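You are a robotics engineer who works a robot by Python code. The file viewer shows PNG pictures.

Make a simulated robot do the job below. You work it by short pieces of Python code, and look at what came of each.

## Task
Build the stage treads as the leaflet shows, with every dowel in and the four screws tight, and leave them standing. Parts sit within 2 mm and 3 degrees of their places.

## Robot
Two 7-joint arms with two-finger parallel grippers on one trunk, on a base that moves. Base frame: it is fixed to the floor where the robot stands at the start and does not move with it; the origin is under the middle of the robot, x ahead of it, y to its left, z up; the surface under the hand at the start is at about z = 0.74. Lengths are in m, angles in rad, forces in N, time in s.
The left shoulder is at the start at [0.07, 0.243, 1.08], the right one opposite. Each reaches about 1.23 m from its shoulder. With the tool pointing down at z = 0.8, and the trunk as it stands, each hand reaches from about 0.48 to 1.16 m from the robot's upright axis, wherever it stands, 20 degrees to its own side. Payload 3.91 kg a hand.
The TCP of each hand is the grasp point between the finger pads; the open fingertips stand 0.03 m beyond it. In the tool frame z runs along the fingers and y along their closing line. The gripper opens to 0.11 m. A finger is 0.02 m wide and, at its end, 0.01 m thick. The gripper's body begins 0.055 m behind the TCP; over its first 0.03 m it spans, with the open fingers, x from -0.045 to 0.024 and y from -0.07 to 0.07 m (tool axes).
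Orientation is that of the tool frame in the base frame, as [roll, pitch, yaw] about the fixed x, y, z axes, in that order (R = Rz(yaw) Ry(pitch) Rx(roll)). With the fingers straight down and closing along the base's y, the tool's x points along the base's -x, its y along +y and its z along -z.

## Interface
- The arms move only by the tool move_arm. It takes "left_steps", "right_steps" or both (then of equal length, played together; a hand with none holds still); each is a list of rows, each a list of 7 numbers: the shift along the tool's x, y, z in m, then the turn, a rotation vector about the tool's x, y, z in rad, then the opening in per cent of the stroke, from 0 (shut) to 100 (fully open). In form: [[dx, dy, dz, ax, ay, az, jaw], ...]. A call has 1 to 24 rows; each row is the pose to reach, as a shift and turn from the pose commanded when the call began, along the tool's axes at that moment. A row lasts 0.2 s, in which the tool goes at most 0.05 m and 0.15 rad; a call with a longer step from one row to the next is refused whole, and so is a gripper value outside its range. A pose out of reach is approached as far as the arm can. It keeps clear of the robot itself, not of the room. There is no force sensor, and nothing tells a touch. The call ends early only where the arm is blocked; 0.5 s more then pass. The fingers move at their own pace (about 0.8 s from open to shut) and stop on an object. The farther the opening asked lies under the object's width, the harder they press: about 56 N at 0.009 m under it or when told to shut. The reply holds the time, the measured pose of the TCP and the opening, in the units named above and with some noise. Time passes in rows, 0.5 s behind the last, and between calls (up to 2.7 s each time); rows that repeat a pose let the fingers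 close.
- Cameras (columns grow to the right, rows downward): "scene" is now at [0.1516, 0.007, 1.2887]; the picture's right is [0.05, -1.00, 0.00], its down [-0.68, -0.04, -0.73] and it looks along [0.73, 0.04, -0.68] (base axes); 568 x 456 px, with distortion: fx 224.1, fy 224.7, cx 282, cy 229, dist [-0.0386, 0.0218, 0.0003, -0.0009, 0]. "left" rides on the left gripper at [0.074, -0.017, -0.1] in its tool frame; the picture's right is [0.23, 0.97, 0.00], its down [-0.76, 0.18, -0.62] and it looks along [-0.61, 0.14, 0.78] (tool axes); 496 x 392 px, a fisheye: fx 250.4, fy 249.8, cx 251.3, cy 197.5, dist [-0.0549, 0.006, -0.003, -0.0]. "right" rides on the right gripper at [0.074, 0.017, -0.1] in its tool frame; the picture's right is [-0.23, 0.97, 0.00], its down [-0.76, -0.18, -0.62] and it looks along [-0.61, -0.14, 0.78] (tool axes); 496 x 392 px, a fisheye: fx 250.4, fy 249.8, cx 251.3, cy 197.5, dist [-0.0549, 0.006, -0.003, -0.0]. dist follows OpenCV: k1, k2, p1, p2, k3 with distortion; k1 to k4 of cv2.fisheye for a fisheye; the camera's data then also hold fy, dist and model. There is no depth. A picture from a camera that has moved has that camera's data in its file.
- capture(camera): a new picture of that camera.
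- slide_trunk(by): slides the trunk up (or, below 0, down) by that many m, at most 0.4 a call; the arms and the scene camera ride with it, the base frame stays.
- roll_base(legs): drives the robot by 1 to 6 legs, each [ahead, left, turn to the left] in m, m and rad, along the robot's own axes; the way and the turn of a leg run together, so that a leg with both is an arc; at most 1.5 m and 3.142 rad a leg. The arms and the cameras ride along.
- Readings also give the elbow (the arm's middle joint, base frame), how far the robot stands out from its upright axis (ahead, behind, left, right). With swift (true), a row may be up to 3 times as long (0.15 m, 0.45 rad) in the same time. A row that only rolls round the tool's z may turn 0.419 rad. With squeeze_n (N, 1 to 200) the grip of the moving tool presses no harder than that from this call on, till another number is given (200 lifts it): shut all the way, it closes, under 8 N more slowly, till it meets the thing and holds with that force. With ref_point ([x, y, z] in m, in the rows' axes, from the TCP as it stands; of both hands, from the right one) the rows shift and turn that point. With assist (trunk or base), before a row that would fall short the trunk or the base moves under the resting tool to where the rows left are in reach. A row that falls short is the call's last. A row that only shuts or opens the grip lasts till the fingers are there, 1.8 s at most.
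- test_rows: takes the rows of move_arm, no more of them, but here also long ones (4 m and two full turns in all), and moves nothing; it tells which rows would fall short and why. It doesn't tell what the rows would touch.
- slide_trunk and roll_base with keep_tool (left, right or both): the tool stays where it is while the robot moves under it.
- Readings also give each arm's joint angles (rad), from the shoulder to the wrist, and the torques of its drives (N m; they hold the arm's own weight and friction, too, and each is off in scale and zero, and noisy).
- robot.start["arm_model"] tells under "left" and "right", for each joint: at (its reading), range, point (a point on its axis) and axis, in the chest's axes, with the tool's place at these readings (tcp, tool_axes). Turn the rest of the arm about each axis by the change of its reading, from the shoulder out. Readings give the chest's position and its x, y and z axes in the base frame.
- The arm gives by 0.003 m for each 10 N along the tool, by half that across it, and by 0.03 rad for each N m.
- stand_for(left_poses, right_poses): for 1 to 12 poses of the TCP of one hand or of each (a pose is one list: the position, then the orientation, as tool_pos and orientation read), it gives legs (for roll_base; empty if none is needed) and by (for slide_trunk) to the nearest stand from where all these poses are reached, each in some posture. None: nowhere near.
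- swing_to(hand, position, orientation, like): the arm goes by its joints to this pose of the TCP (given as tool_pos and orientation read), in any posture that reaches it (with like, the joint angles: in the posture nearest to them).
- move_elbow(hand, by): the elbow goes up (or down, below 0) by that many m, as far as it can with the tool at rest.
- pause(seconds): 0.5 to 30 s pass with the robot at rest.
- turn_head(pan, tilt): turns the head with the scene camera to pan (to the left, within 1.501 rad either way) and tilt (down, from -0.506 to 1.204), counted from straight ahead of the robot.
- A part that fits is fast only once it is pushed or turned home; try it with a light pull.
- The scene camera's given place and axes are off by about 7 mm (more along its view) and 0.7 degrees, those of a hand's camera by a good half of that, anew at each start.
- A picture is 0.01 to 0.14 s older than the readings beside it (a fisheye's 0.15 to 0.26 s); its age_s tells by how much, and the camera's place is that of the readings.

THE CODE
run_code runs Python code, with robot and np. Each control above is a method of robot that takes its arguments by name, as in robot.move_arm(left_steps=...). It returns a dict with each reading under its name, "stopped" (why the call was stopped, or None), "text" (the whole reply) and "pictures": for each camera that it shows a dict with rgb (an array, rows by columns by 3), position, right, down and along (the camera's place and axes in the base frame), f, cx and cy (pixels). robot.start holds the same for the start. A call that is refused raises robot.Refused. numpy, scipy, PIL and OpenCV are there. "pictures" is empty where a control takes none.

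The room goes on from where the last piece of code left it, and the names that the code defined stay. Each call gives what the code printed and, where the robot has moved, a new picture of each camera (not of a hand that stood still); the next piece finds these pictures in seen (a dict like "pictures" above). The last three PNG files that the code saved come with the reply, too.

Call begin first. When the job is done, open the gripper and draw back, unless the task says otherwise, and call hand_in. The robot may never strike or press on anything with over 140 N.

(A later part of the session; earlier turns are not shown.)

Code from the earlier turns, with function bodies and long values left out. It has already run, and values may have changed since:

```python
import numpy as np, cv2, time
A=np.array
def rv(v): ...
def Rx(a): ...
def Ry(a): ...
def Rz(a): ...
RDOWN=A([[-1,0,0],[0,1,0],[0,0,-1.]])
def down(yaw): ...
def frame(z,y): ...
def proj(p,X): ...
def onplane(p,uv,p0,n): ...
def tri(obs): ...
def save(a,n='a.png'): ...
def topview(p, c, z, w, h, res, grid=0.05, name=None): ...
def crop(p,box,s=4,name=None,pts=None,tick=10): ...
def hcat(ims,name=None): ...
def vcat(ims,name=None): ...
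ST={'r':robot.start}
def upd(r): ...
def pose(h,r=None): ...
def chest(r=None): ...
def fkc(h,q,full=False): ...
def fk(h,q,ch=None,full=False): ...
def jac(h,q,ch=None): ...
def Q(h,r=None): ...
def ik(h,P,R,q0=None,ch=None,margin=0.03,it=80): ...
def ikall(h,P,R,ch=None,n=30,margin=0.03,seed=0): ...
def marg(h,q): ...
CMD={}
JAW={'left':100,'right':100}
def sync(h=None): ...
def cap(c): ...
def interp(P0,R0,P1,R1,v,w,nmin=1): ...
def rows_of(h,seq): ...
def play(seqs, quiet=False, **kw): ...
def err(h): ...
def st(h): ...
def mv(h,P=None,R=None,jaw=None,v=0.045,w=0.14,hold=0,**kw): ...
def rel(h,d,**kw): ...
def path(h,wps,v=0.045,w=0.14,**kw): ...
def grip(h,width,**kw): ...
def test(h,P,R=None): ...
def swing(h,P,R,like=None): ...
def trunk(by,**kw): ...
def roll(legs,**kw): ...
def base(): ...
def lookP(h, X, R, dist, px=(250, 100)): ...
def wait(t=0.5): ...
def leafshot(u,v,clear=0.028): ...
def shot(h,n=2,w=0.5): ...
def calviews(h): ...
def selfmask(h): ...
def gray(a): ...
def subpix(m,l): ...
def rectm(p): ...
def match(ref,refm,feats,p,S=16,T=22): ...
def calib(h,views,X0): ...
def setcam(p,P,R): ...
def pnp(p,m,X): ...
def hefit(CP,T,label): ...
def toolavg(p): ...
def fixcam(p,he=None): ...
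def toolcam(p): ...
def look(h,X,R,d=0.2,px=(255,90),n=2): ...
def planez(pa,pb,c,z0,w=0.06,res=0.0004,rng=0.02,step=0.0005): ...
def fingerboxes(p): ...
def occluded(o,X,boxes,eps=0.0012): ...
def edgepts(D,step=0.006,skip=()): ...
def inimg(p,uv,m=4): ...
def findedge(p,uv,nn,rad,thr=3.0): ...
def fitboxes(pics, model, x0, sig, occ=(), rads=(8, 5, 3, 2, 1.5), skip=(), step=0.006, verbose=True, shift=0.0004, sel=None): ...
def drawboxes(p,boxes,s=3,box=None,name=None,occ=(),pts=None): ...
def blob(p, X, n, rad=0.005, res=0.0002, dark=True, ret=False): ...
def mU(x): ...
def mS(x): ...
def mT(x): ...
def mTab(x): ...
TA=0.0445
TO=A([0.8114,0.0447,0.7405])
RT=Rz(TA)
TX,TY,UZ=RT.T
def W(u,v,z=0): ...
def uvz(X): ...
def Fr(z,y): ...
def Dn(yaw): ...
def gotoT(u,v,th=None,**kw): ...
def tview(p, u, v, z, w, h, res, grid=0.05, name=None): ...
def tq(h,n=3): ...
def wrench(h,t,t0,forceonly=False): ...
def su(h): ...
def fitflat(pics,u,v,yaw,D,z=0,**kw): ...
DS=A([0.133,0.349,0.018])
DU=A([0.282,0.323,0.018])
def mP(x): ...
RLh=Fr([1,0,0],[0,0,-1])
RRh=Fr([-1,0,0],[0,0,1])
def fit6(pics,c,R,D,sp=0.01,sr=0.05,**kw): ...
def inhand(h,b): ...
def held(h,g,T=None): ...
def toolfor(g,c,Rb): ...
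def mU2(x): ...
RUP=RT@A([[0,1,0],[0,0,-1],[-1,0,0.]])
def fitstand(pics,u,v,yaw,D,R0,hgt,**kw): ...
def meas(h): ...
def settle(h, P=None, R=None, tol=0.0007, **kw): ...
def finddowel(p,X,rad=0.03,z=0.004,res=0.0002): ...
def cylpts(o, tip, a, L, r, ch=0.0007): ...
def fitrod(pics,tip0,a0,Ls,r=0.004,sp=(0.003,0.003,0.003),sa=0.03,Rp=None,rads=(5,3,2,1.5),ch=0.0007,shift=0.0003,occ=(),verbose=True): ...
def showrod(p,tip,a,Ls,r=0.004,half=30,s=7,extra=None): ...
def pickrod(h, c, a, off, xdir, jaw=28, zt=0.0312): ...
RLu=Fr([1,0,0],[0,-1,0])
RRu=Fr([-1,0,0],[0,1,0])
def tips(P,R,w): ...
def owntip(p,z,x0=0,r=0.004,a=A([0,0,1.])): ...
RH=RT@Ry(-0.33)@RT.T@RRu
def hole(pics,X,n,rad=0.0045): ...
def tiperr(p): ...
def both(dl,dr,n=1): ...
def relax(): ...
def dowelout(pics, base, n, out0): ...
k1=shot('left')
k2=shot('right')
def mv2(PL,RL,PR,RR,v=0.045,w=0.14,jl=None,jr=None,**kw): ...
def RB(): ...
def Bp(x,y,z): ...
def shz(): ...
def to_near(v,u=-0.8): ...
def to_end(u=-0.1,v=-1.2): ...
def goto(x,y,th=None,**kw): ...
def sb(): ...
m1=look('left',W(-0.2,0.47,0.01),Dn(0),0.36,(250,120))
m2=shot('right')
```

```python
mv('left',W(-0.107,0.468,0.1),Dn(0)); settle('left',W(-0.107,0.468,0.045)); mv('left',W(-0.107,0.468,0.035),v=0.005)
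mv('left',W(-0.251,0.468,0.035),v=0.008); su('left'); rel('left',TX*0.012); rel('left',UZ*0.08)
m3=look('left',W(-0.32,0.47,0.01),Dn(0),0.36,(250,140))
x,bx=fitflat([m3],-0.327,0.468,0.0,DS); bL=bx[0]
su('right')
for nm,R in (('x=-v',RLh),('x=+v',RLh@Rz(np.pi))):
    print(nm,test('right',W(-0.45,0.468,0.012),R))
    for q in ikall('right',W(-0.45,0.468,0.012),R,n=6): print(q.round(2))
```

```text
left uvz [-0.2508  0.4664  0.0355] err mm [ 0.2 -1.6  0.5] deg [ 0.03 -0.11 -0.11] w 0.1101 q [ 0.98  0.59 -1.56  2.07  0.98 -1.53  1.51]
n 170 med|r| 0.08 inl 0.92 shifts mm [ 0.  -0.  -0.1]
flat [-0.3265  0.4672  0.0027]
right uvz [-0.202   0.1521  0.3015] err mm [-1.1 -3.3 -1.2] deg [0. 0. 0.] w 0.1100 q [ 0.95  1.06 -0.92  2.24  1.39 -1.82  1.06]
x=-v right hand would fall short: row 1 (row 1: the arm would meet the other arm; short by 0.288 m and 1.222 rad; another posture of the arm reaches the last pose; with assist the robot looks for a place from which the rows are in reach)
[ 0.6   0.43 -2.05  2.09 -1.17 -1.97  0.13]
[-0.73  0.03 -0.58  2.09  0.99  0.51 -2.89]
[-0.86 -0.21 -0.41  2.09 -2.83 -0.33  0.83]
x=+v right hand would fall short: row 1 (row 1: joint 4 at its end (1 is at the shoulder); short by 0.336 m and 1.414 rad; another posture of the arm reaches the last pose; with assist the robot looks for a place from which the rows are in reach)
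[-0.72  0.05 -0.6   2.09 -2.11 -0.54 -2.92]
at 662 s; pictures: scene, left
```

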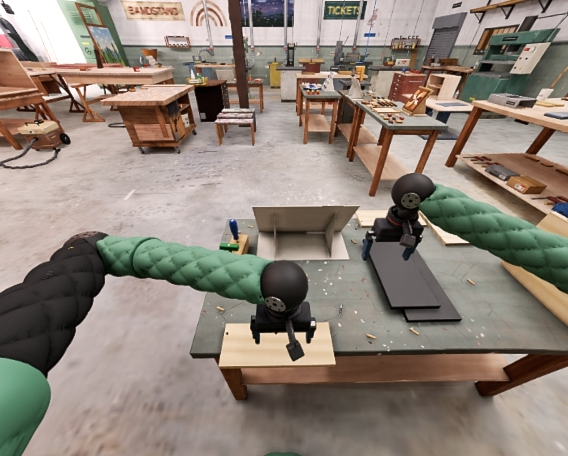

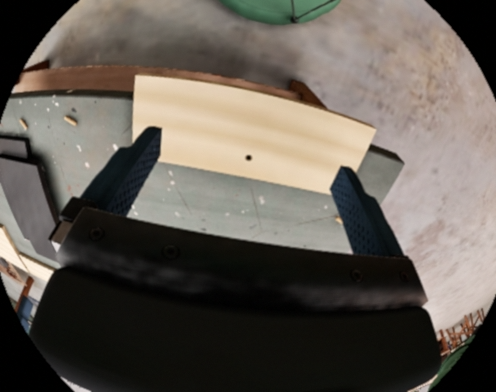

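```python
def travel(hands=('left','right')):
    # both hands high, tool down, in front of the shoulders
    for h in hands:
        P=CMD[h][0]
        if P[2]-TO[2]<0.3: mv(h,[P[0],P[1],TO[2]+0.3])
    if shz()<1.40: trunk(1.42-shz())
    for h in hands:
        s=1 if h=='left' else -1
        mv(h,Bp(0.6,0.3*s,0.45),RB()@RDOWN)
def to_leftend(u=-0.15,v=1.2):
    b=uvz(np.r_[base()[:2],0]); gotoT(b[0],1.22,0); gotoT(u,1.22,-np.pi/2); gotoT(u,v,-np.pi/2)
travel(); to_leftend(); sb()
trunk(-0.17)
RG=Fr([1,0,0],[0,0,1]); print(RT.T@RG); print(test('right',W(-0.47,0.467,0.012),RG))
```

```text
base uv [-0.148  1.2  ] th -1.573 shz 1.425
[[0. 0. 1.]
 [1. 0. 0.]
 [0. 1. 0.]]
every row is in reach
at 689 s; pictures: scene, right, left
```

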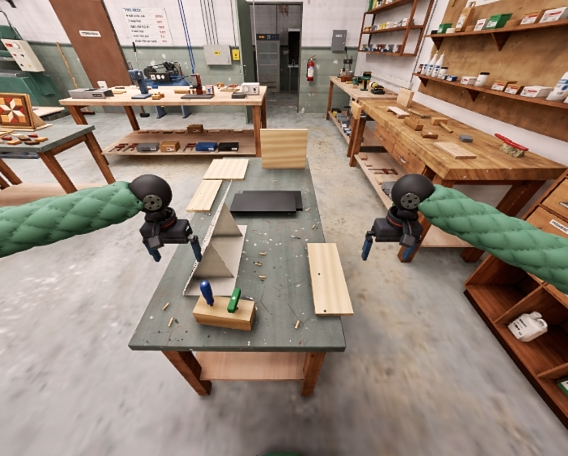

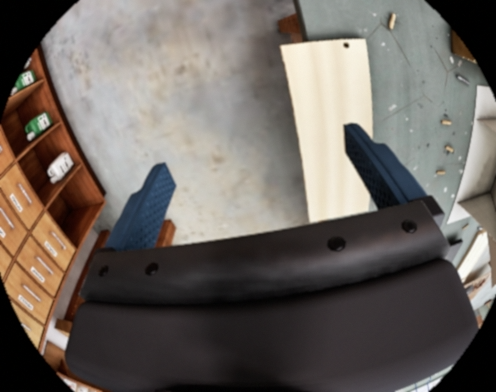

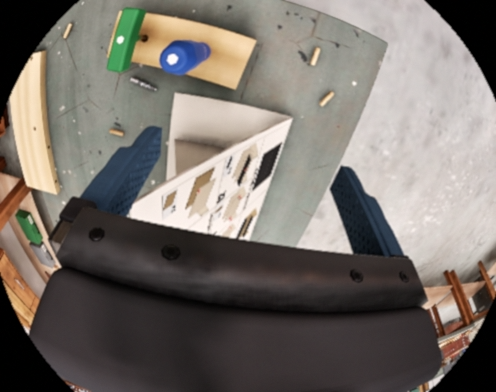

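```python
n0=shot('left'); rel('left',TY*0.04+UZ*0.03); rel('left',UZ*0.07)
n1=shot('right'); x,bx=fitflat([n1,m3],-0.3265,0.4672,0.0,DS); bL=bx[0]
mv('right',W(-0.5,0.467,0.15),RG,jaw=55); settle('right',W(-0.46,0.467,0.0105)); mv('right',W(-0.385,0.467,0.0105),v=0.02); su('right')
grip('right',0); su('right'); gL=inhand('right',bL)
rel('right',UZ*0.03,v=0.008); rel('right',UZ*0.27,v=0.03); su('right')
print(uvz(A([0.7851,0.7047,0.8768])))
```

```text
n 339 med|r| 0.13 inl 0.81 shifts mm [ 0.1  0.1  0.  -0.1 -0.1 -0.1]
flat [-0.3265  0.4693  0.0024]
right uvz [-0.3847  0.4675  0.0107] err mm [0.3 0.5 0.2] deg [-0.06  0.47  0.04] w 0.0603 q [ 0.36  0.66 -0.58  1.4   2.37 -1.25 -0.16]
right uvz [-0.3844  0.4673  0.0099] err mm [ 0.6  0.3 -0.6] deg [0.06 0.64 0.04] w 0.0174 q [ 0.37  0.67 -0.59  1.4   2.37 -1.24 -0.16]
right uvz [-0.3844  0.4658  0.3117] err mm [ 0.6 -1.2  1.2] deg [ 0.17  0.24 -0.02] w 0.0175 q [ 0.54  0.86 -0.52  1.79  2.43 -1.07  0.28]
[0.0031 0.6605 0.1366]
at 705 s; pictures: scene, right, left
```

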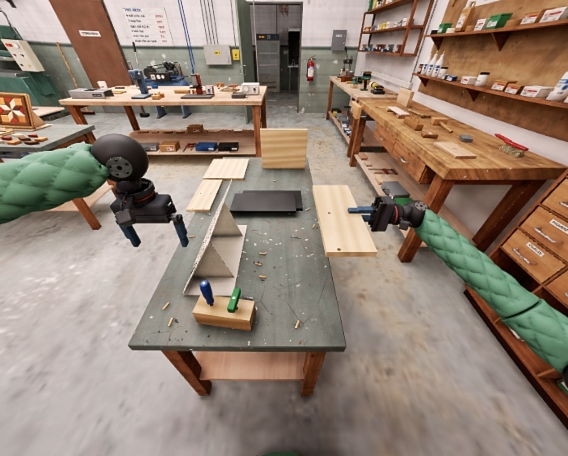

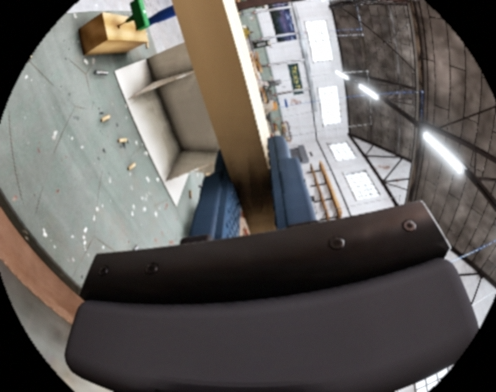

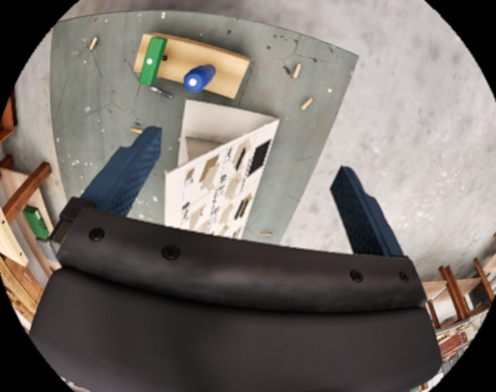

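```python
trunk(1.45-shz()); mv('right',Bp(0.62,-0.15,0.55)); mv('left',Bp(0.6,0.33,0.5),RB()@RDOWN)
def elb(): print('elbows',uvz(ST['r']['left_elbow']).round(2),uvz(ST['r']['right_elbow']).round(2),ST['r']['stands out'])
elb()
if min(ST['r']['left_elbow'][2],ST['r']['right_elbow'][2])-TO[2]>0.4:
    gotoT(-0.15,1.22,0); gotoT(-0.8,1.22,0); to_end(); sb()
```

```text
elbows [0.59 0.9  0.66] [-0.82  0.95  0.43] [0.688, 0.27, 0.821, 0.766]
base uv [-0.1 -1.2] th 1.577 shz 1.452
at 748 s; pictures: scene, right, left
```

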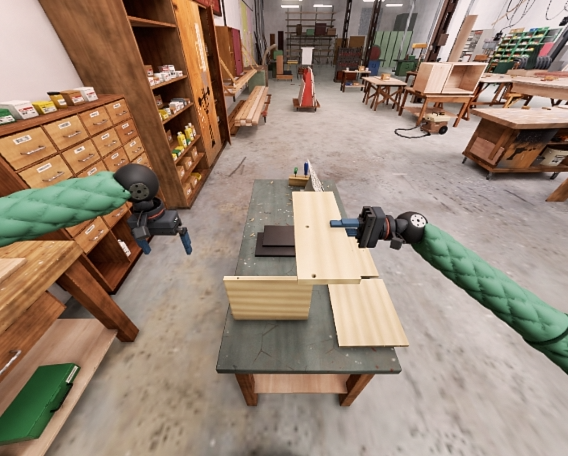

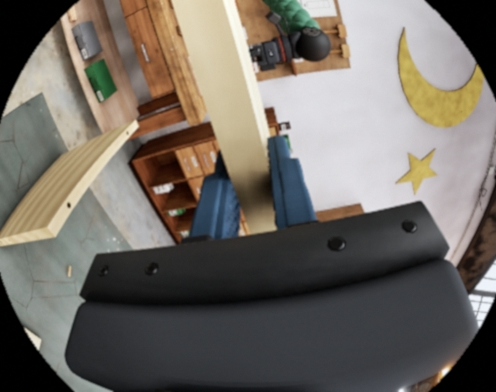

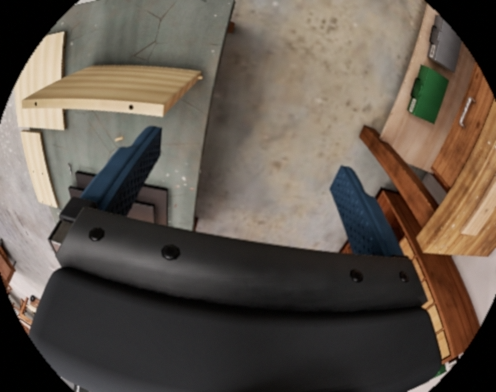

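```python
RS=RT@Rz(np.pi)
P,R=toolfor(gL,W(-0.03,-0.5,0.45),RS); mv('right',P,R,v=0.03)
mv('left',W(-0.33,-0.5735,0.47),RLh,jaw=55); settle('left',W(-0.18,-0.5735,0.45)); su('left'); su('right')
o1=shot('left'); o2=shot('right')
bL=fit6([o1,o2],*held('right',gL),sp=0.002,sr=0.01); drawboxes(o1,[bL],2,name='a.png');
```

```text
left uvz [-0.1801 -0.5739  0.4508] err mm [-0.1 -0.4  0.8] deg [-0.34  0.01  0.25] w 0.0602 q [ 0.54  0.87 -0.83  2.05  2.38 -0.68  0.21]
right uvz [ 0.0308 -0.4973  0.451 ] err mm [ 2.3  0.6 -0.5] deg [ 0.06 -0.01  0.16] w 0.0175 q [ 0.5   0.77 -0.62  1.87  2.32 -0.92  0.27]
n 183 med|r| 0.17 inl 0.89 shifts mm [-0.  -0.   0.3  0.1  0.  -0.3]
fit6 uvz [-0.0277 -0.5008  0.451 ] d mm [ 2.3 -0.8  1. ] deg [-0.07 -0.49  0.32]
at 758 s; pictures: scene, right, left, a.png
```

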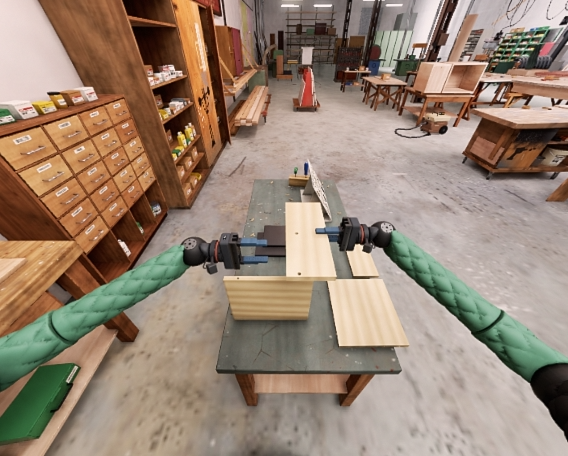

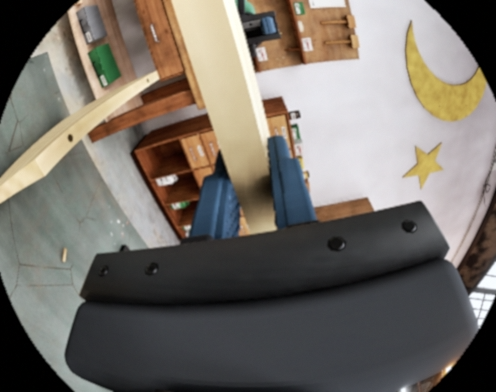

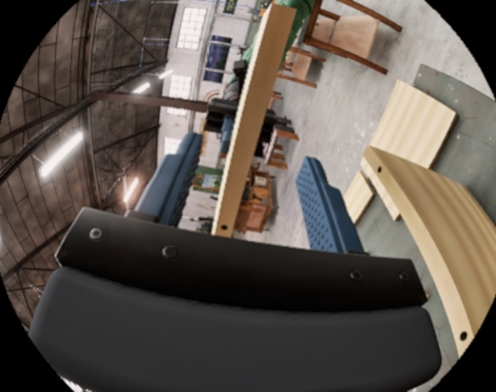

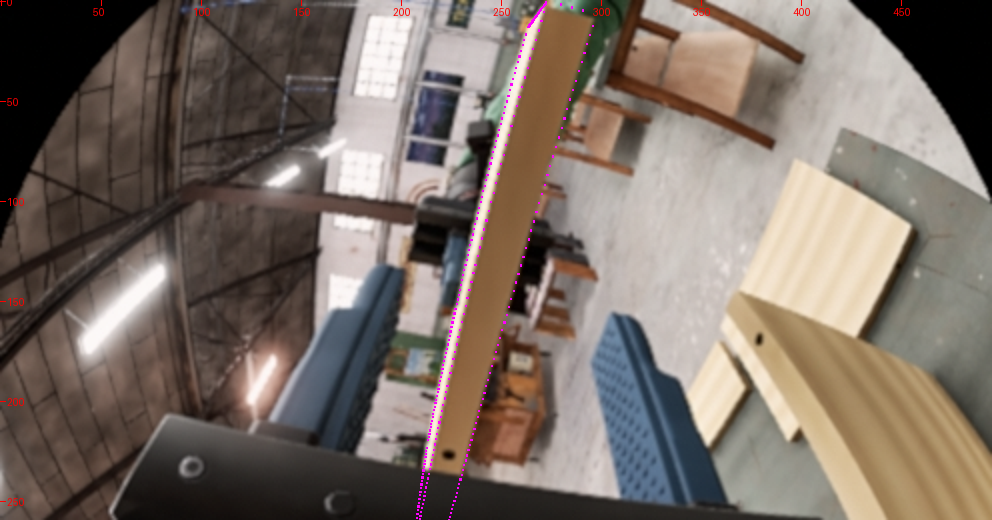

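```python
mv('left',W(-0.063,-0.5735,0.451),v=0.02); grip('left',0); su('left'); assert ST['r']['left_gripper_width']>0.016
gL=inhand('left',bL); grip('right',0.06); rel('right',TX*0.12); su('left')
mv('right',W(0.25,-0.55,0.36),jaw=100)
mv('left',W(-0.2,-0.33,0.42),v=0.03); mv('left',W(-0.2,-0.27,0.33),Dn(np.pi/2),w=0.07,v=0.02); su('left')
mv('right',W(0.12,-0.4,0.28),RRh)
o3=shot('right'); o4=shot('left'); b=fit6([o3,o4],*held('left',gL)); drawboxes(o3,[b],2,name='a.png');
```

```text
left uvz [-0.0644 -0.572   0.4522] err mm [-1.4  1.5  1.2] deg [-0.23 -0.1   0.25] w 0.0179 q [ 0.68  0.72 -1.01  2.04  2.22 -0.52  0.35]
left uvz [-0.0632 -0.5727  0.4512] err mm [-0.2  0.8  0.2] deg [-1.03  0.41  0.24] w 0.0179 q [ 0.69  0.72 -1.02  2.04  2.22 -0.52  0.37]
left uvz [-0.2    -0.2683  0.3299] err mm [-0.   1.7 -0.1] deg [-0.97  0.38  0.19] w 0.0179 q [ 1.39  0.45 -1.61  1.27  1.45 -1.41  0.84]
n 166 med|r| 0.12 inl 0.98 shifts mm [-0.  0. -0.  0.  0.  0.]
fit6 uvz [-0.2015 -0.1957  0.2912] d mm [-1.4  1.5 -3.4] deg [-1.34  0.27  0.17]
at 776 s; pictures: scene, right, left, a.png
```

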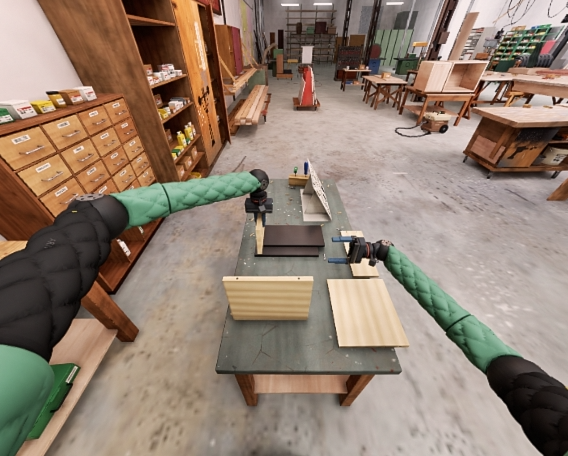

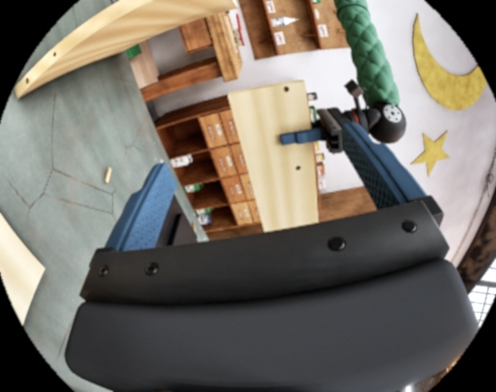

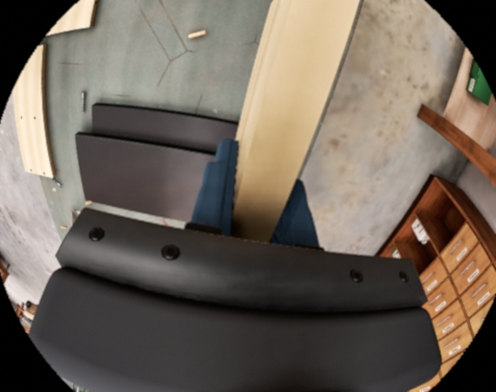

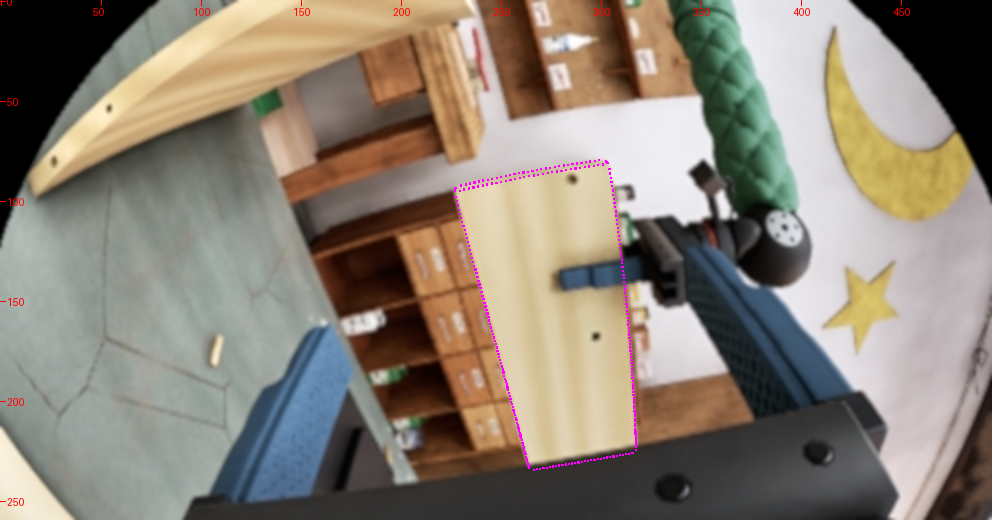

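```python
gL=inhand('left',b)
mv('left',W(-0.25,-0.23,0.33)); mv('left',None,Dn(0),w=0.08); mv('left',None,Dn(-np.pi/2),w=0.08); su('left')
mv('right',W(-0.06,-0.4,0.30),RRh); su('right')
o3=shot('right'); o4=shot('left'); b=fit6([o3,o4],*held('left',gL),sr=0.03); gL=inhand('left',b); print(RT.T@b[1])
c,R,D=b
for (xb,yb) in ((0.035,0.171),(0.098,0.171),(0.035,0.009),(0.098,0.009)):
    X,d,k=blob(o3,c+R@[xb-D[0]/2,D[1]/2-yb,-0.009],R[:,2],0.0045,ret=True); l=(X-c)@R; print('from bottom',round(l[0]+D[0]/2,4),'from rear',round(D[1]/2-l[1],4),d)
drawboxes(o3,[b],2,name='a.png');
```

```text
left uvz [-0.2508 -0.2295  0.331 ] err mm [-0.8  0.5  1. ] deg [ 0.23  0.21 -0.07] w 0.0179 q [ 1.43  0.46 -1.68  1.17  1.5  -1.36 -2.41]
right uvz [-0.0577 -0.4012  0.3017] err mm [ 2.3 -1.2  1.7] deg [ 0.11  0.05 -0.21] w 0.1097 q [ 0.55  0.49 -0.71  1.48  2.24 -1.01  0.06]
n 149 med|r| 0.12 inl 0.97 shifts mm [ 0.1  0.   0.1 -0.1 -0.  -0.1]
fit6 uvz [-0.2503 -0.3045  0.2939] d mm [-1.8 -0.2  2.7] deg [-0.28  0.1   0.07]
[[ 0.0057 -0.0054 -1.    ]
 [-0.0129  0.9999 -0.0055]
 [ 0.9999  0.0129  0.0056]]
from bottom 0.0355 from rear 0.1691 0.0065041943
from bottom 0.0989 from rear 0.1693 0.006150034
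from bottom 0.0317 from rear 0.0073 0.009153096
from bottom 0.0998 from rear 0.0163 0.0027268515
at 790 s; pictures: scene, right, left, a.png
```

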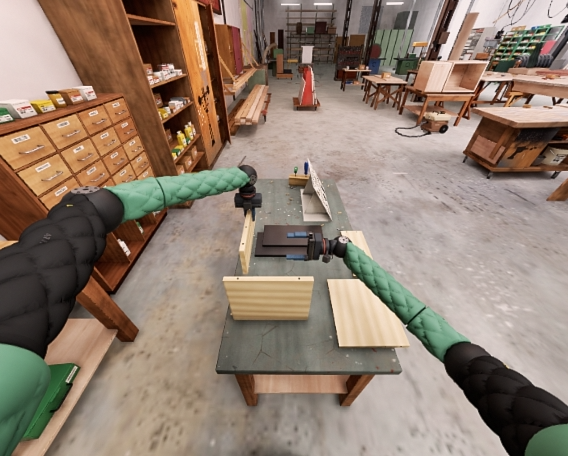

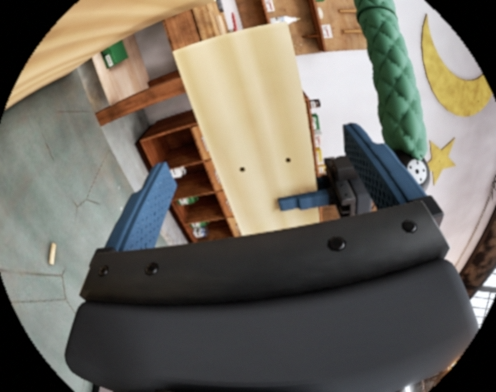

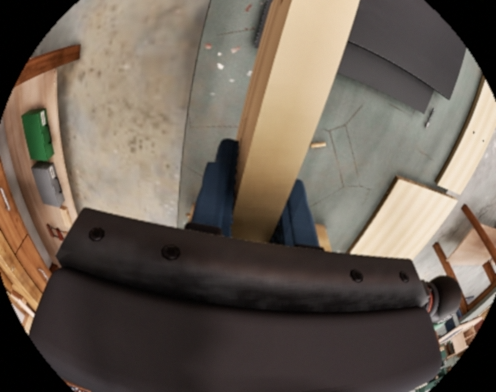

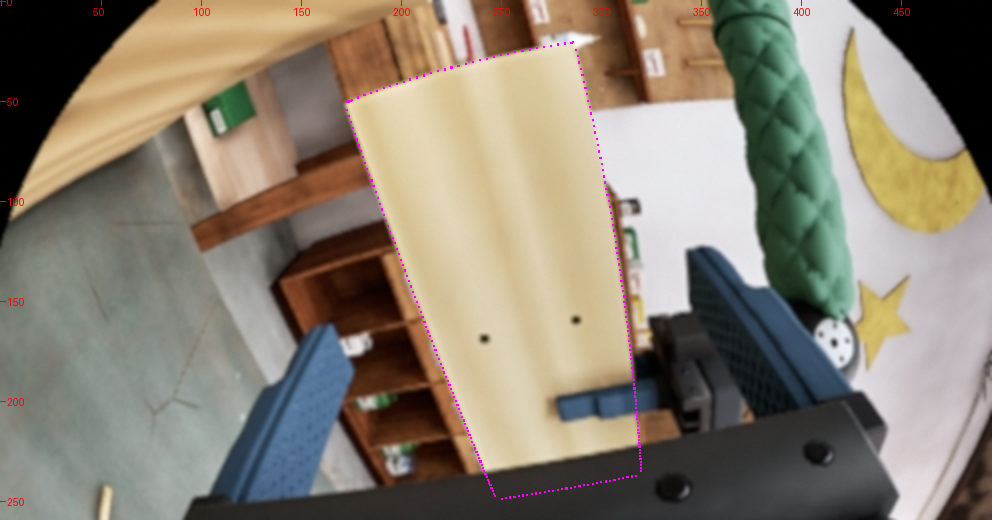

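```python
RLS=RT@A([[0,0,-1],[0,1,0],[1,0,0.]])
HS=A([0.035-0.0665,0.0053,-0.009])   # middle dowel hole in the side's box axes
mv('right',W(0.1,-0.45,0.36)); mv('right',W(0.1,-0.72,0.34)); 
P,R=toolfor(gL,W(-0.40,-0.32,0.29),RLS); mv('left',P,R,v=0.03)
P,R=toolfor(gL,W(-0.42,-0.547,0.2),RLS); mv('left',P,R,v=0.03)
P,R=toolfor(gL,W(-0.42,-0.547,0.075),RLS); mv('left',P,R,v=0.02)
P,R=toolfor(gL,W(-0.36,-0.547,0.075),RLS); mv('left',P,R,v=0.01); su('left')
Rv1=RT@Rz(0.0)@Ry(0.0)@frame([-1,0,-0.35],[-0.35,0,1])
mv('right',W(-0.12,-0.67,0.16),Rv1,jaw=100); q1=shot('right'); su('right')
bA=fitstand([q1,k1,k2],-0.1525,-0.542,0,DU,RUP,0.282); b=fit6([q1,shot('left')],*held('left',gL),occ=[bA])
drawboxes(q1,[bA,b],2,name='a.png');
```

```text
left uvz [-0.361  -0.4712  0.1131] err mm [-1.5  0.8  3. ] deg [0.34 0.29 0.01] w 0.0179 q [ 1.18  0.79 -1.8   1.64  1.23 -1.09 -2.18]
right uvz [-0.1201 -0.6685  0.1606] err mm [-0.1  1.5  0.6] deg [ 0.34 -0.03  0.13] w 0.1097 q [ 0.29  0.67 -0.97  1.9   1.71 -0.66  0.33]
n 251 med|r| 0.21 inl 0.87 shifts mm [ 0.   0.2  0.1 -0.  -0.4  0.   0.   0.2 -0. ]
stand [-0.1524 -0.5416  0.0089]
n 188 med|r| 0.23 inl 0.98 shifts mm [-0.1 -0.   0.1  0.1  0.  -0.1]
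fit6 uvz [-0.361  -0.5474  0.0756] d mm [-1.  -0.4  0.6] deg [-0.04 -0.01 -0.12]
at 805 s; pictures: scene, right, left, a.png
```

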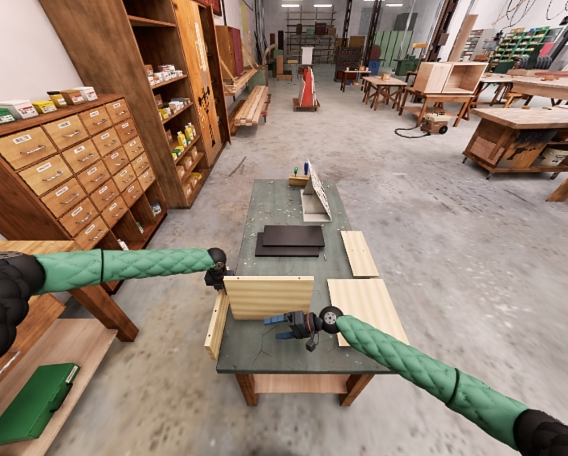

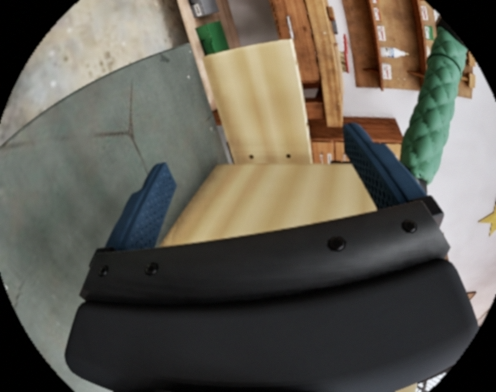

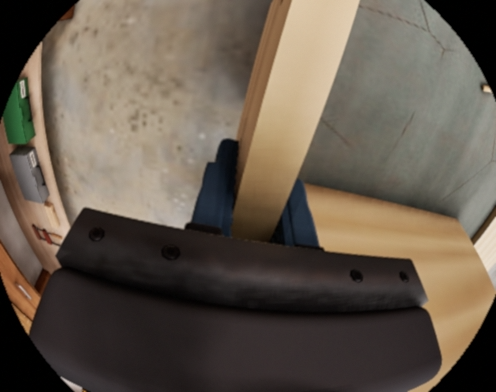

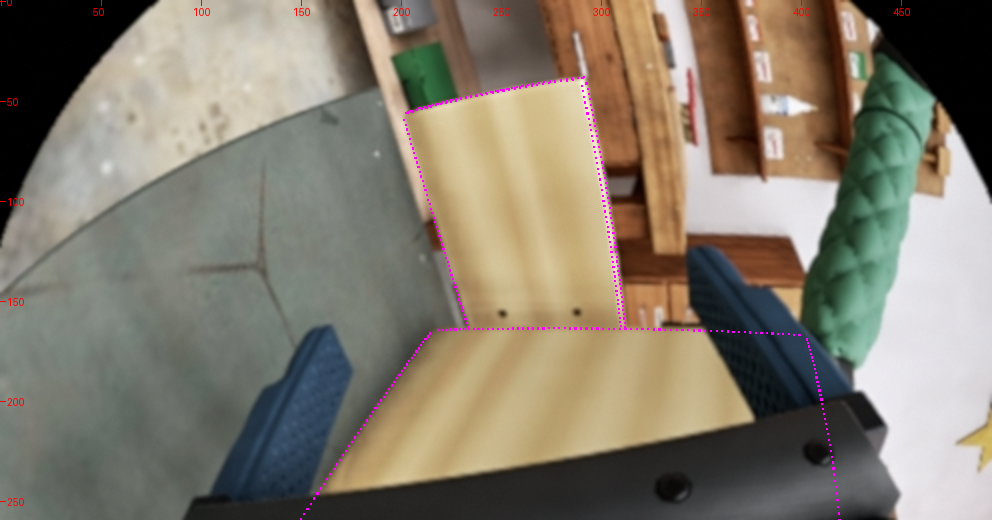

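```python
gL=inhand('left',b)
Rv2=RT@Rx(0.5)@down(np.pi/2)
mv('right',W(-0.17,-0.68,0.13),Rv2,jaw=0); mv('right',W(-0.215,-0.625,0.075)); su('right')
Xd=W(-0.314,-0.543,0.035)
RLS2=Rz(0.009)@RLS
def placeL(X): 
    P,R=toolfor(gL,X-RLS2@HS,RLS2); return P,R
mv('left',*placeL(Xd-TX*0.016+UZ*0.002),v=0.005); q2=shot('right'); q3=shot('left'); su('left')
b=fit6([q2,q3],*held('left',gL),sp=0.002,sr=0.01,occ=[bA]); Xh=b[0]+b[1]@HS; print(uvz(Xh))
c=proj(q2,Xd)[0]; hcat([drawboxes(q2,[bA,b],2),crop(q2,np.r_[c-[25,60],c+[45,30]],6,pts=proj(q2,[Xd-TX*0.01,Xh,Xh+UZ*0.063]))],'a.png');
```

```text
right uvz [-0.2126 -0.6216  0.0765] err mm [2.4 3.4 1.5] deg [ 0.06  0.03 -0.08] w 0.0000 q [ 0.45  0.29 -1.26  1.78  0.04 -1.5   1.27]
left uvz [-0.3382 -0.4732  0.1035] err mm [ 0.1 -0.2  0.5] deg [ 0.47 -0.   -0.05] w 0.0179 q [ 1.17  0.76 -1.8   1.63  1.21 -1.1  -2.14]
n 69 med|r| 0.09 inl 1.00 shifts mm [-0.1 -0.   0.1  0.2  0.  -0.1]
fit6 uvz [-0.3376 -0.5482  0.0689] d mm [1.4 0.2 0.4] deg [-0.15 -0.19 -0.19]
[-0.3285 -0.5429  0.0374]
at 812 s; pictures: scene, right, left, a.png
```

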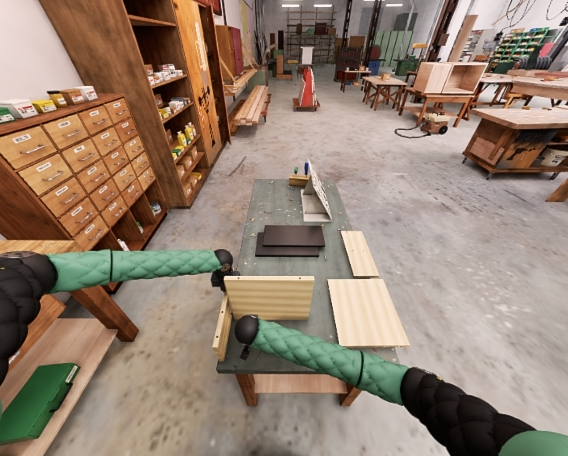

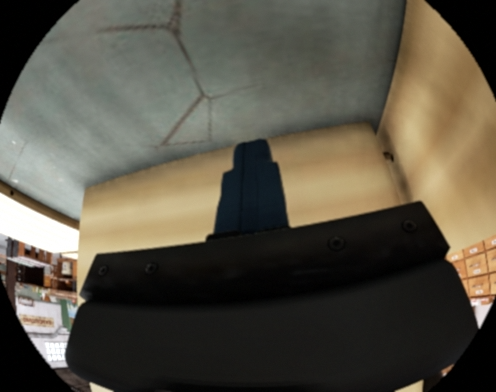

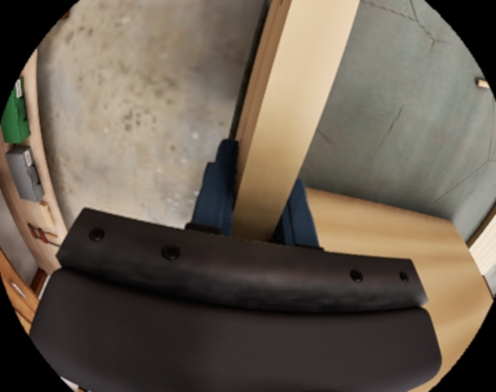

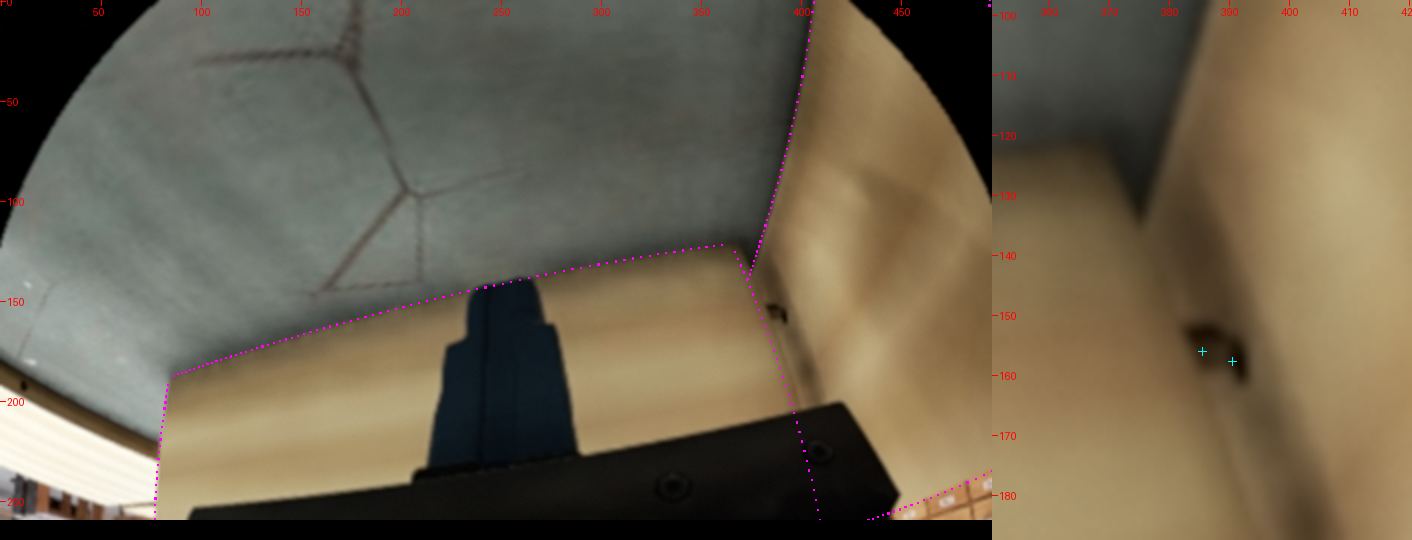

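```python
rel('left',-UZ*0.002); wait(); su('left'); t0=tq('left',2); ims=[]
c=proj(q2,Xd)[0]
for d in (0.003,0.002,0.002,0.002,0.002):
    rel('left',TX*d); t=tq('left',1); q=shot('right',2,0); su('left'); print(wrench('left',t,t0).round(1)); ims.append(crop(q,np.r_[c-[25,50],c+[35,30]],5,pts=proj(q,[Xd-TY*0.009-UZ*0.035,Xd-TY*0.009])))
hcat(ims,'a.png');
```

```text
left uvz [-0.3387 -0.4724  0.1028] err mm [-0.4  0.6  1.8] deg [ 0.36 -0.01 -0.05] w 0.0179 q [ 1.16  0.75 -1.8   1.63  1.21 -1.1  -2.14]
left uvz [-0.3359 -0.4736  0.1023] err mm [-0.6 -0.6  1.3] deg [ 0.47 -0.   -0.05] w 0.0179 q [ 1.16  0.75 -1.8   1.63  1.2  -1.1  -2.13]
[ 1.3  1.1 -1.2  0.1  0.   0. ]
left uvz [-0.333  -0.4721  0.1041] err mm [0.3 1.  3.1] deg [ 0.47  0.05 -0.05] w 0.0179 q [ 1.16  0.75 -1.79  1.63  1.2  -1.1  -2.13]
[-3.7 -4.8  1.6  1.  -0.8  0.1]
left uvz [-0.3325 -0.4721  0.1022] err mm [-1.2  0.9  1.2] deg [ 0.36  0.34 -0.34] w 0.0180 q [ 1.16  0.74 -1.8   1.63  1.2  -1.11 -2.14]
[-3.4 -2.8 -1.1 -0.1 -0.1 -0.3]
left uvz [-0.3304 -0.4731  0.1017] err mm [-1.1 -0.1  0.7] deg [ 0.24  0.46 -0.46] w 0.0180 q [ 1.16  0.74 -1.8   1.63  1.2  -1.11 -2.13]
[-3.6 -3.5 -4.4  1.6 -0.2  0.2]
left uvz [-0.328  -0.4733  0.1019] err mm [-0.7 -0.3  0.9] deg [ 0.41  0.41 -0.4 ] w 0.0180 q [ 1.16  0.74 -1.8   1.63  1.2  -1.11 -2.13]
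[-4.1 -7.4 -0.2  2.6  0.1  0.2]
at 820 s; pictures: scene, left, a.png
```

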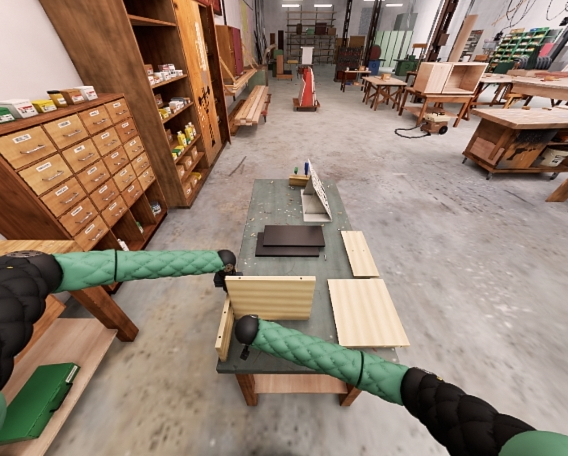

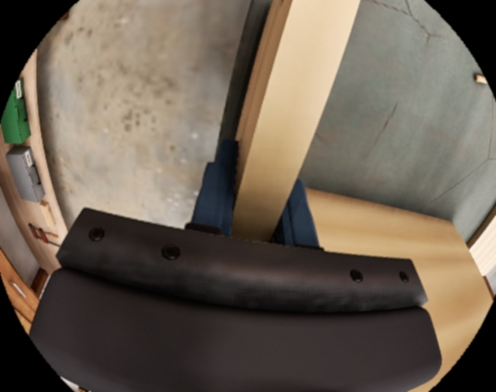

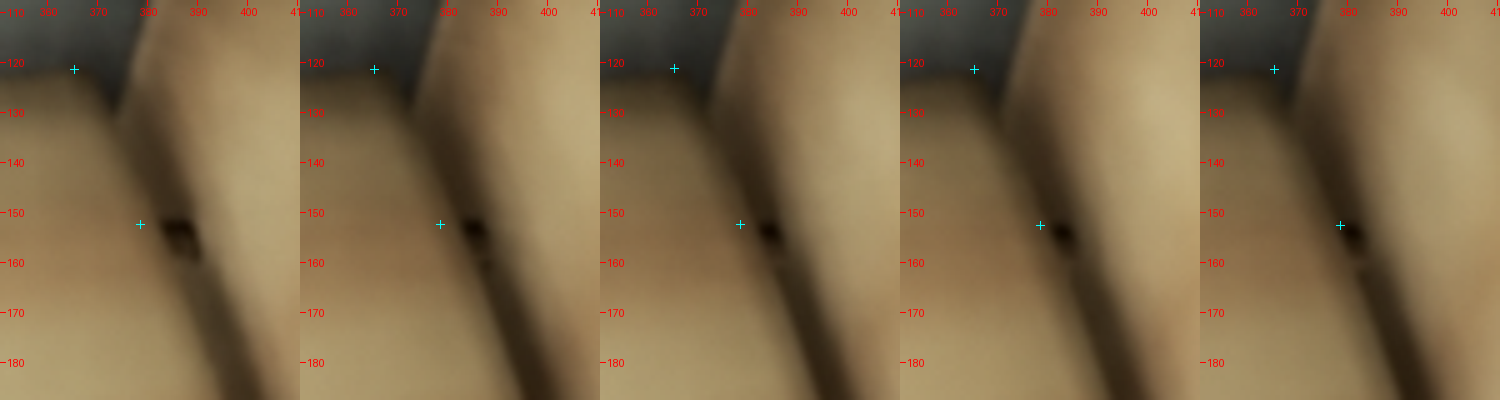

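```python
mv('right',W(-0.17,-0.68,0.13)); mv('right',W(-0.10,-0.69,0.16),Rv1,jaw=100); q4=shot('right')
def mAL(x): return [(W(x[0],x[1],0.141),Rz(x[2])@RUP,DU),(W(x[3],x[4],x[5]),rv(RT@x[6:9])@RLS,DS)]
x=fitboxes([q,q4,shot('left')],mAL,[-0.149,-0.5416,0.009,-0.3285,-0.548,0.067,0,0,0.003],[.004,.002,.01,.003,.002,.002,.01,.01,.01],rads=(4,3,2,1.5)); print(x,'gap',(x[0]-0.1615-x[3]-0.009)*1000)
bA=mAL(x)[0]; drawboxes(q4,mAL(x),2,name='a.png')
mv('right',W(0.12,-0.69,0.18)); mv('right',W(0.12,-0.54,0.12),RH,jaw=0)
def backR(bA,z=0.035,gap=0.002):
    X=bA[0]+bA[1][:,1]*0.1615; X[2]=TO[2]+z; Pt=X+TX*(0.003+gap)-UZ*0.008-RH[:,2]*0.03
    mv('right',Pt+TX*0.025+UZ*0.01,RH,jaw=0); settle('right',Pt+TX*0.004); mv('right',Pt,v=0.003); su('right')
backR(bA)
```

```text
n 387 med|r| 0.20 inl 0.94 shifts mm [-0.4  0.2  0.4  0.2  0.2 -0.2  0.3 -0.4  0.3]
[-0.1481 -0.5417  0.0029 -0.3279 -0.5477  0.0665  0.0015  0.0024 -0.0003] gap 9.29917271458531
right uvz [ 0.0524 -0.539   0.0402] err mm [5.6 2.3 3.5] deg [ 0.15 -1.42  0.28] w 0.0002 q [ 0.51  0.73 -1.14  1.41  2.35 -0.83  1.27]
at 835 s; pictures: scene, right, a.png
```

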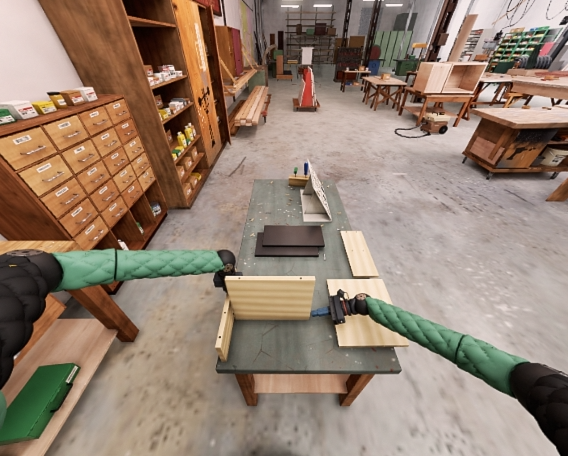

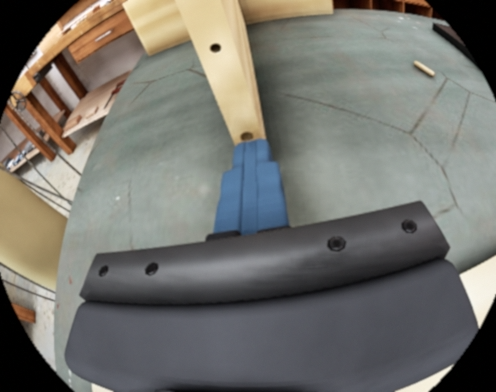

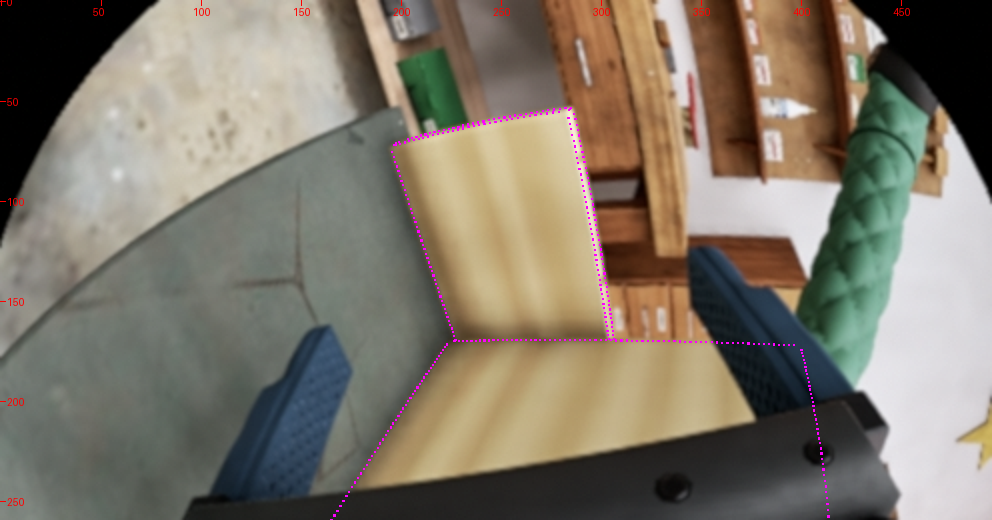

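```python
rel('right',TX*0.012+UZ*0.03); su('right')
RH=RT@Ry(-0.52)@RT.T@RRu
def backR(bA,z=0.035,gap=0.001):
    X=bA[0]+bA[1][:,1]*0.1615; X[2]=TO[2]+z; Pt=X+TX*gap-RH[:,0]*0.009-RH[:,2]*0.03
    mv('right',Pt+TX*0.02+UZ*0.015,RH,jaw=0); settle('right',Pt+TX*0.005+UZ*0.002); mv('right',Pt,v=0.003); su('right')
backR(bA,0.04)
t0=tq('left',2); tr0=tq('right',2); ul0=uvz(meas('left')[0])[0]; ur0=uvz(meas('right')[0])[0]
for i in range(5):
    both(TX*0.0015,-TX*0.0012); r=wait(); r2=wait(); TL=meas('left'); ur=uvz(meas('right')[0])[0]; X=held('left',gL,TL); X=X[0]+X[1]@HS
    print(i,'hole',uvz(X),'right u %.4f'%ur,'gap %.1f'%((ur-uvz(X)[0])*1000),wrench('right',(A(r['right_joint torques'])+r2['right_joint torques'])/2,tr0,True)[:3].round(1),err('left')[1]@RT)
```

```text
right uvz [ 0.0551 -0.5448  0.0611] err mm [-3.7 -3.6 -5.6] deg [-0.3   1.96 -0.59] w 0.0002 q [ 0.49  0.76 -1.12  1.45  2.41 -0.84  1.25]
right uvz [ 0.0446 -0.5413  0.0473] err mm [-0.3 -0.1  0.2] deg [ 0.05 -0.22  0.04] w 0.0002 q [ 0.62  0.78 -1.29  1.51  2.18 -0.69  1.48]
0 hole [-0.318  -0.545   0.0359] right u 0.0437 gap 361.7 [ 3.  -0.1 -1.8] [ 0.1852  0.5196 -0.3455]
1 hole [-0.318  -0.5434  0.0362] right u 0.0436 gap 361.7 [ 4.5 -1.1  1.5] [ 0.1281  0.5767 -0.4037]
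2 hole [-0.3168 -0.5432  0.0364] right u 0.0438 gap 360.7 [ 6.   0.1 -2.9] [ 0.0719  0.8056 -0.6358]
3 hole [-0.3166 -0.5422  0.036 ] right u 0.0436 gap 360.2 [ 8.4 -1.5 -1. ] [ 0.0727  0.8055 -0.7504]
4 hole [-0.3153 -0.5416  0.0367] right u 0.0430 gap 358.3 [ 9.9 -0.9 -1.6] [ 0.1306  0.92   -0.8085]
at 850 s; pictures: scene, right, left
```

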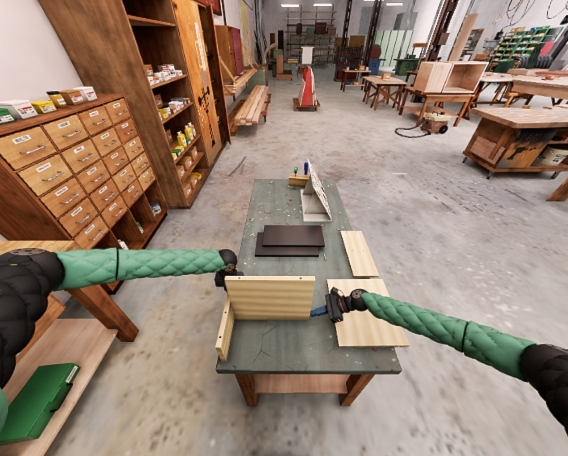

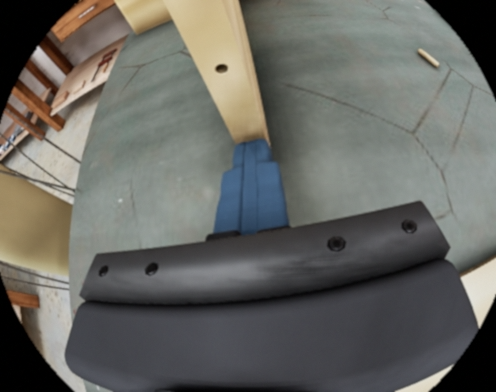

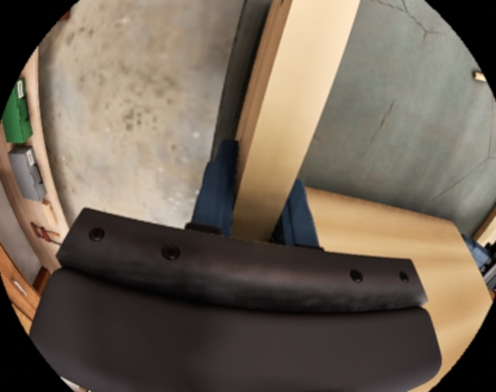

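```python
su('left'); su('right')
both(-TX*0.004,TX*0.0035,2); su('left'); su('right')
grip('left',0.026); grip('left',0.04); rel('left',UZ*0.02+TY*0.005,v=0.01); rel('left',UZ*0.07,v=0.02); rel('left',-TX*0.1)
path('left',[(W(-0.47,-0.5,0.22),Dn(0)),(W(-0.48,-0.54,0.2),Dn(np.pi/2)),(W(-0.48,-0.54,0.12),RLh),(W(-0.46,-0.5417,0.06),RLu)])
mv('left',jaw=100,hold=2); r1=shot('left'); su('left')
x=fitboxes([r1,shot('right')],mAL,[-0.1481,-0.5417,0.003,-0.3245,-0.547,0.0665,0,0,0.0],[.002,.002,.005,.003,.002,.001,.005,.02,.03],rads=(6,4,3,2,1.5)); print(x,'gap',(x[0]-0.1615-x[3]-0.009)*1000)
drawboxes(r1,mAL(x),2,name='a.png');
```

```text
left uvz [-0.3221 -0.4712  0.1025] err mm [-2.3  1.8  1.5] deg [ 0.13  0.92 -0.81] w 0.0180 q [ 1.18  0.73 -1.81  1.63  1.21 -1.11 -2.13]
right uvz [ 0.0434 -0.5422  0.0479] err mm [ 4.5 -0.9  0.8] deg [ 0.02 -0.5   0.03] w 0.0002 q [ 0.62  0.78 -1.3   1.51  2.18 -0.69  1.49]
left uvz [-0.3236 -0.4709  0.103 ] err mm [0.2 2.1 2. ] deg [ 0.01  0.4  -0.4 ] w 0.0180 q [ 1.17  0.74 -1.81  1.63  1.21 -1.1  -2.13]
right uvz [ 0.0428 -0.5419  0.0477] err mm [ 0.4 -0.7  0.6] deg [ 0.07 -0.27 -0.07] w 0.0002 q [ 0.62  0.78 -1.29  1.51  2.18 -0.69  1.48]
left uvz [-0.4606 -0.5422  0.0613] err mm [-0.6 -0.5  1.3] deg [-0.27 -0.02 -0.12] w 0.1102 q [ 0.3   0.73 -0.68  1.12  2.51 -1.44  1.08]
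n 313 med|r| 0.19 inl 0.88 shifts mm [-0.  -0.2 -0.2  0.1  0.2  0. ]
[-0.1462 -0.542  -0.0001 -0.3257 -0.5475  0.0653  0.0005 -0.0016  0.0049] gap 8.990297523946097
at 870 s; pictures: scene, left, a.png
```

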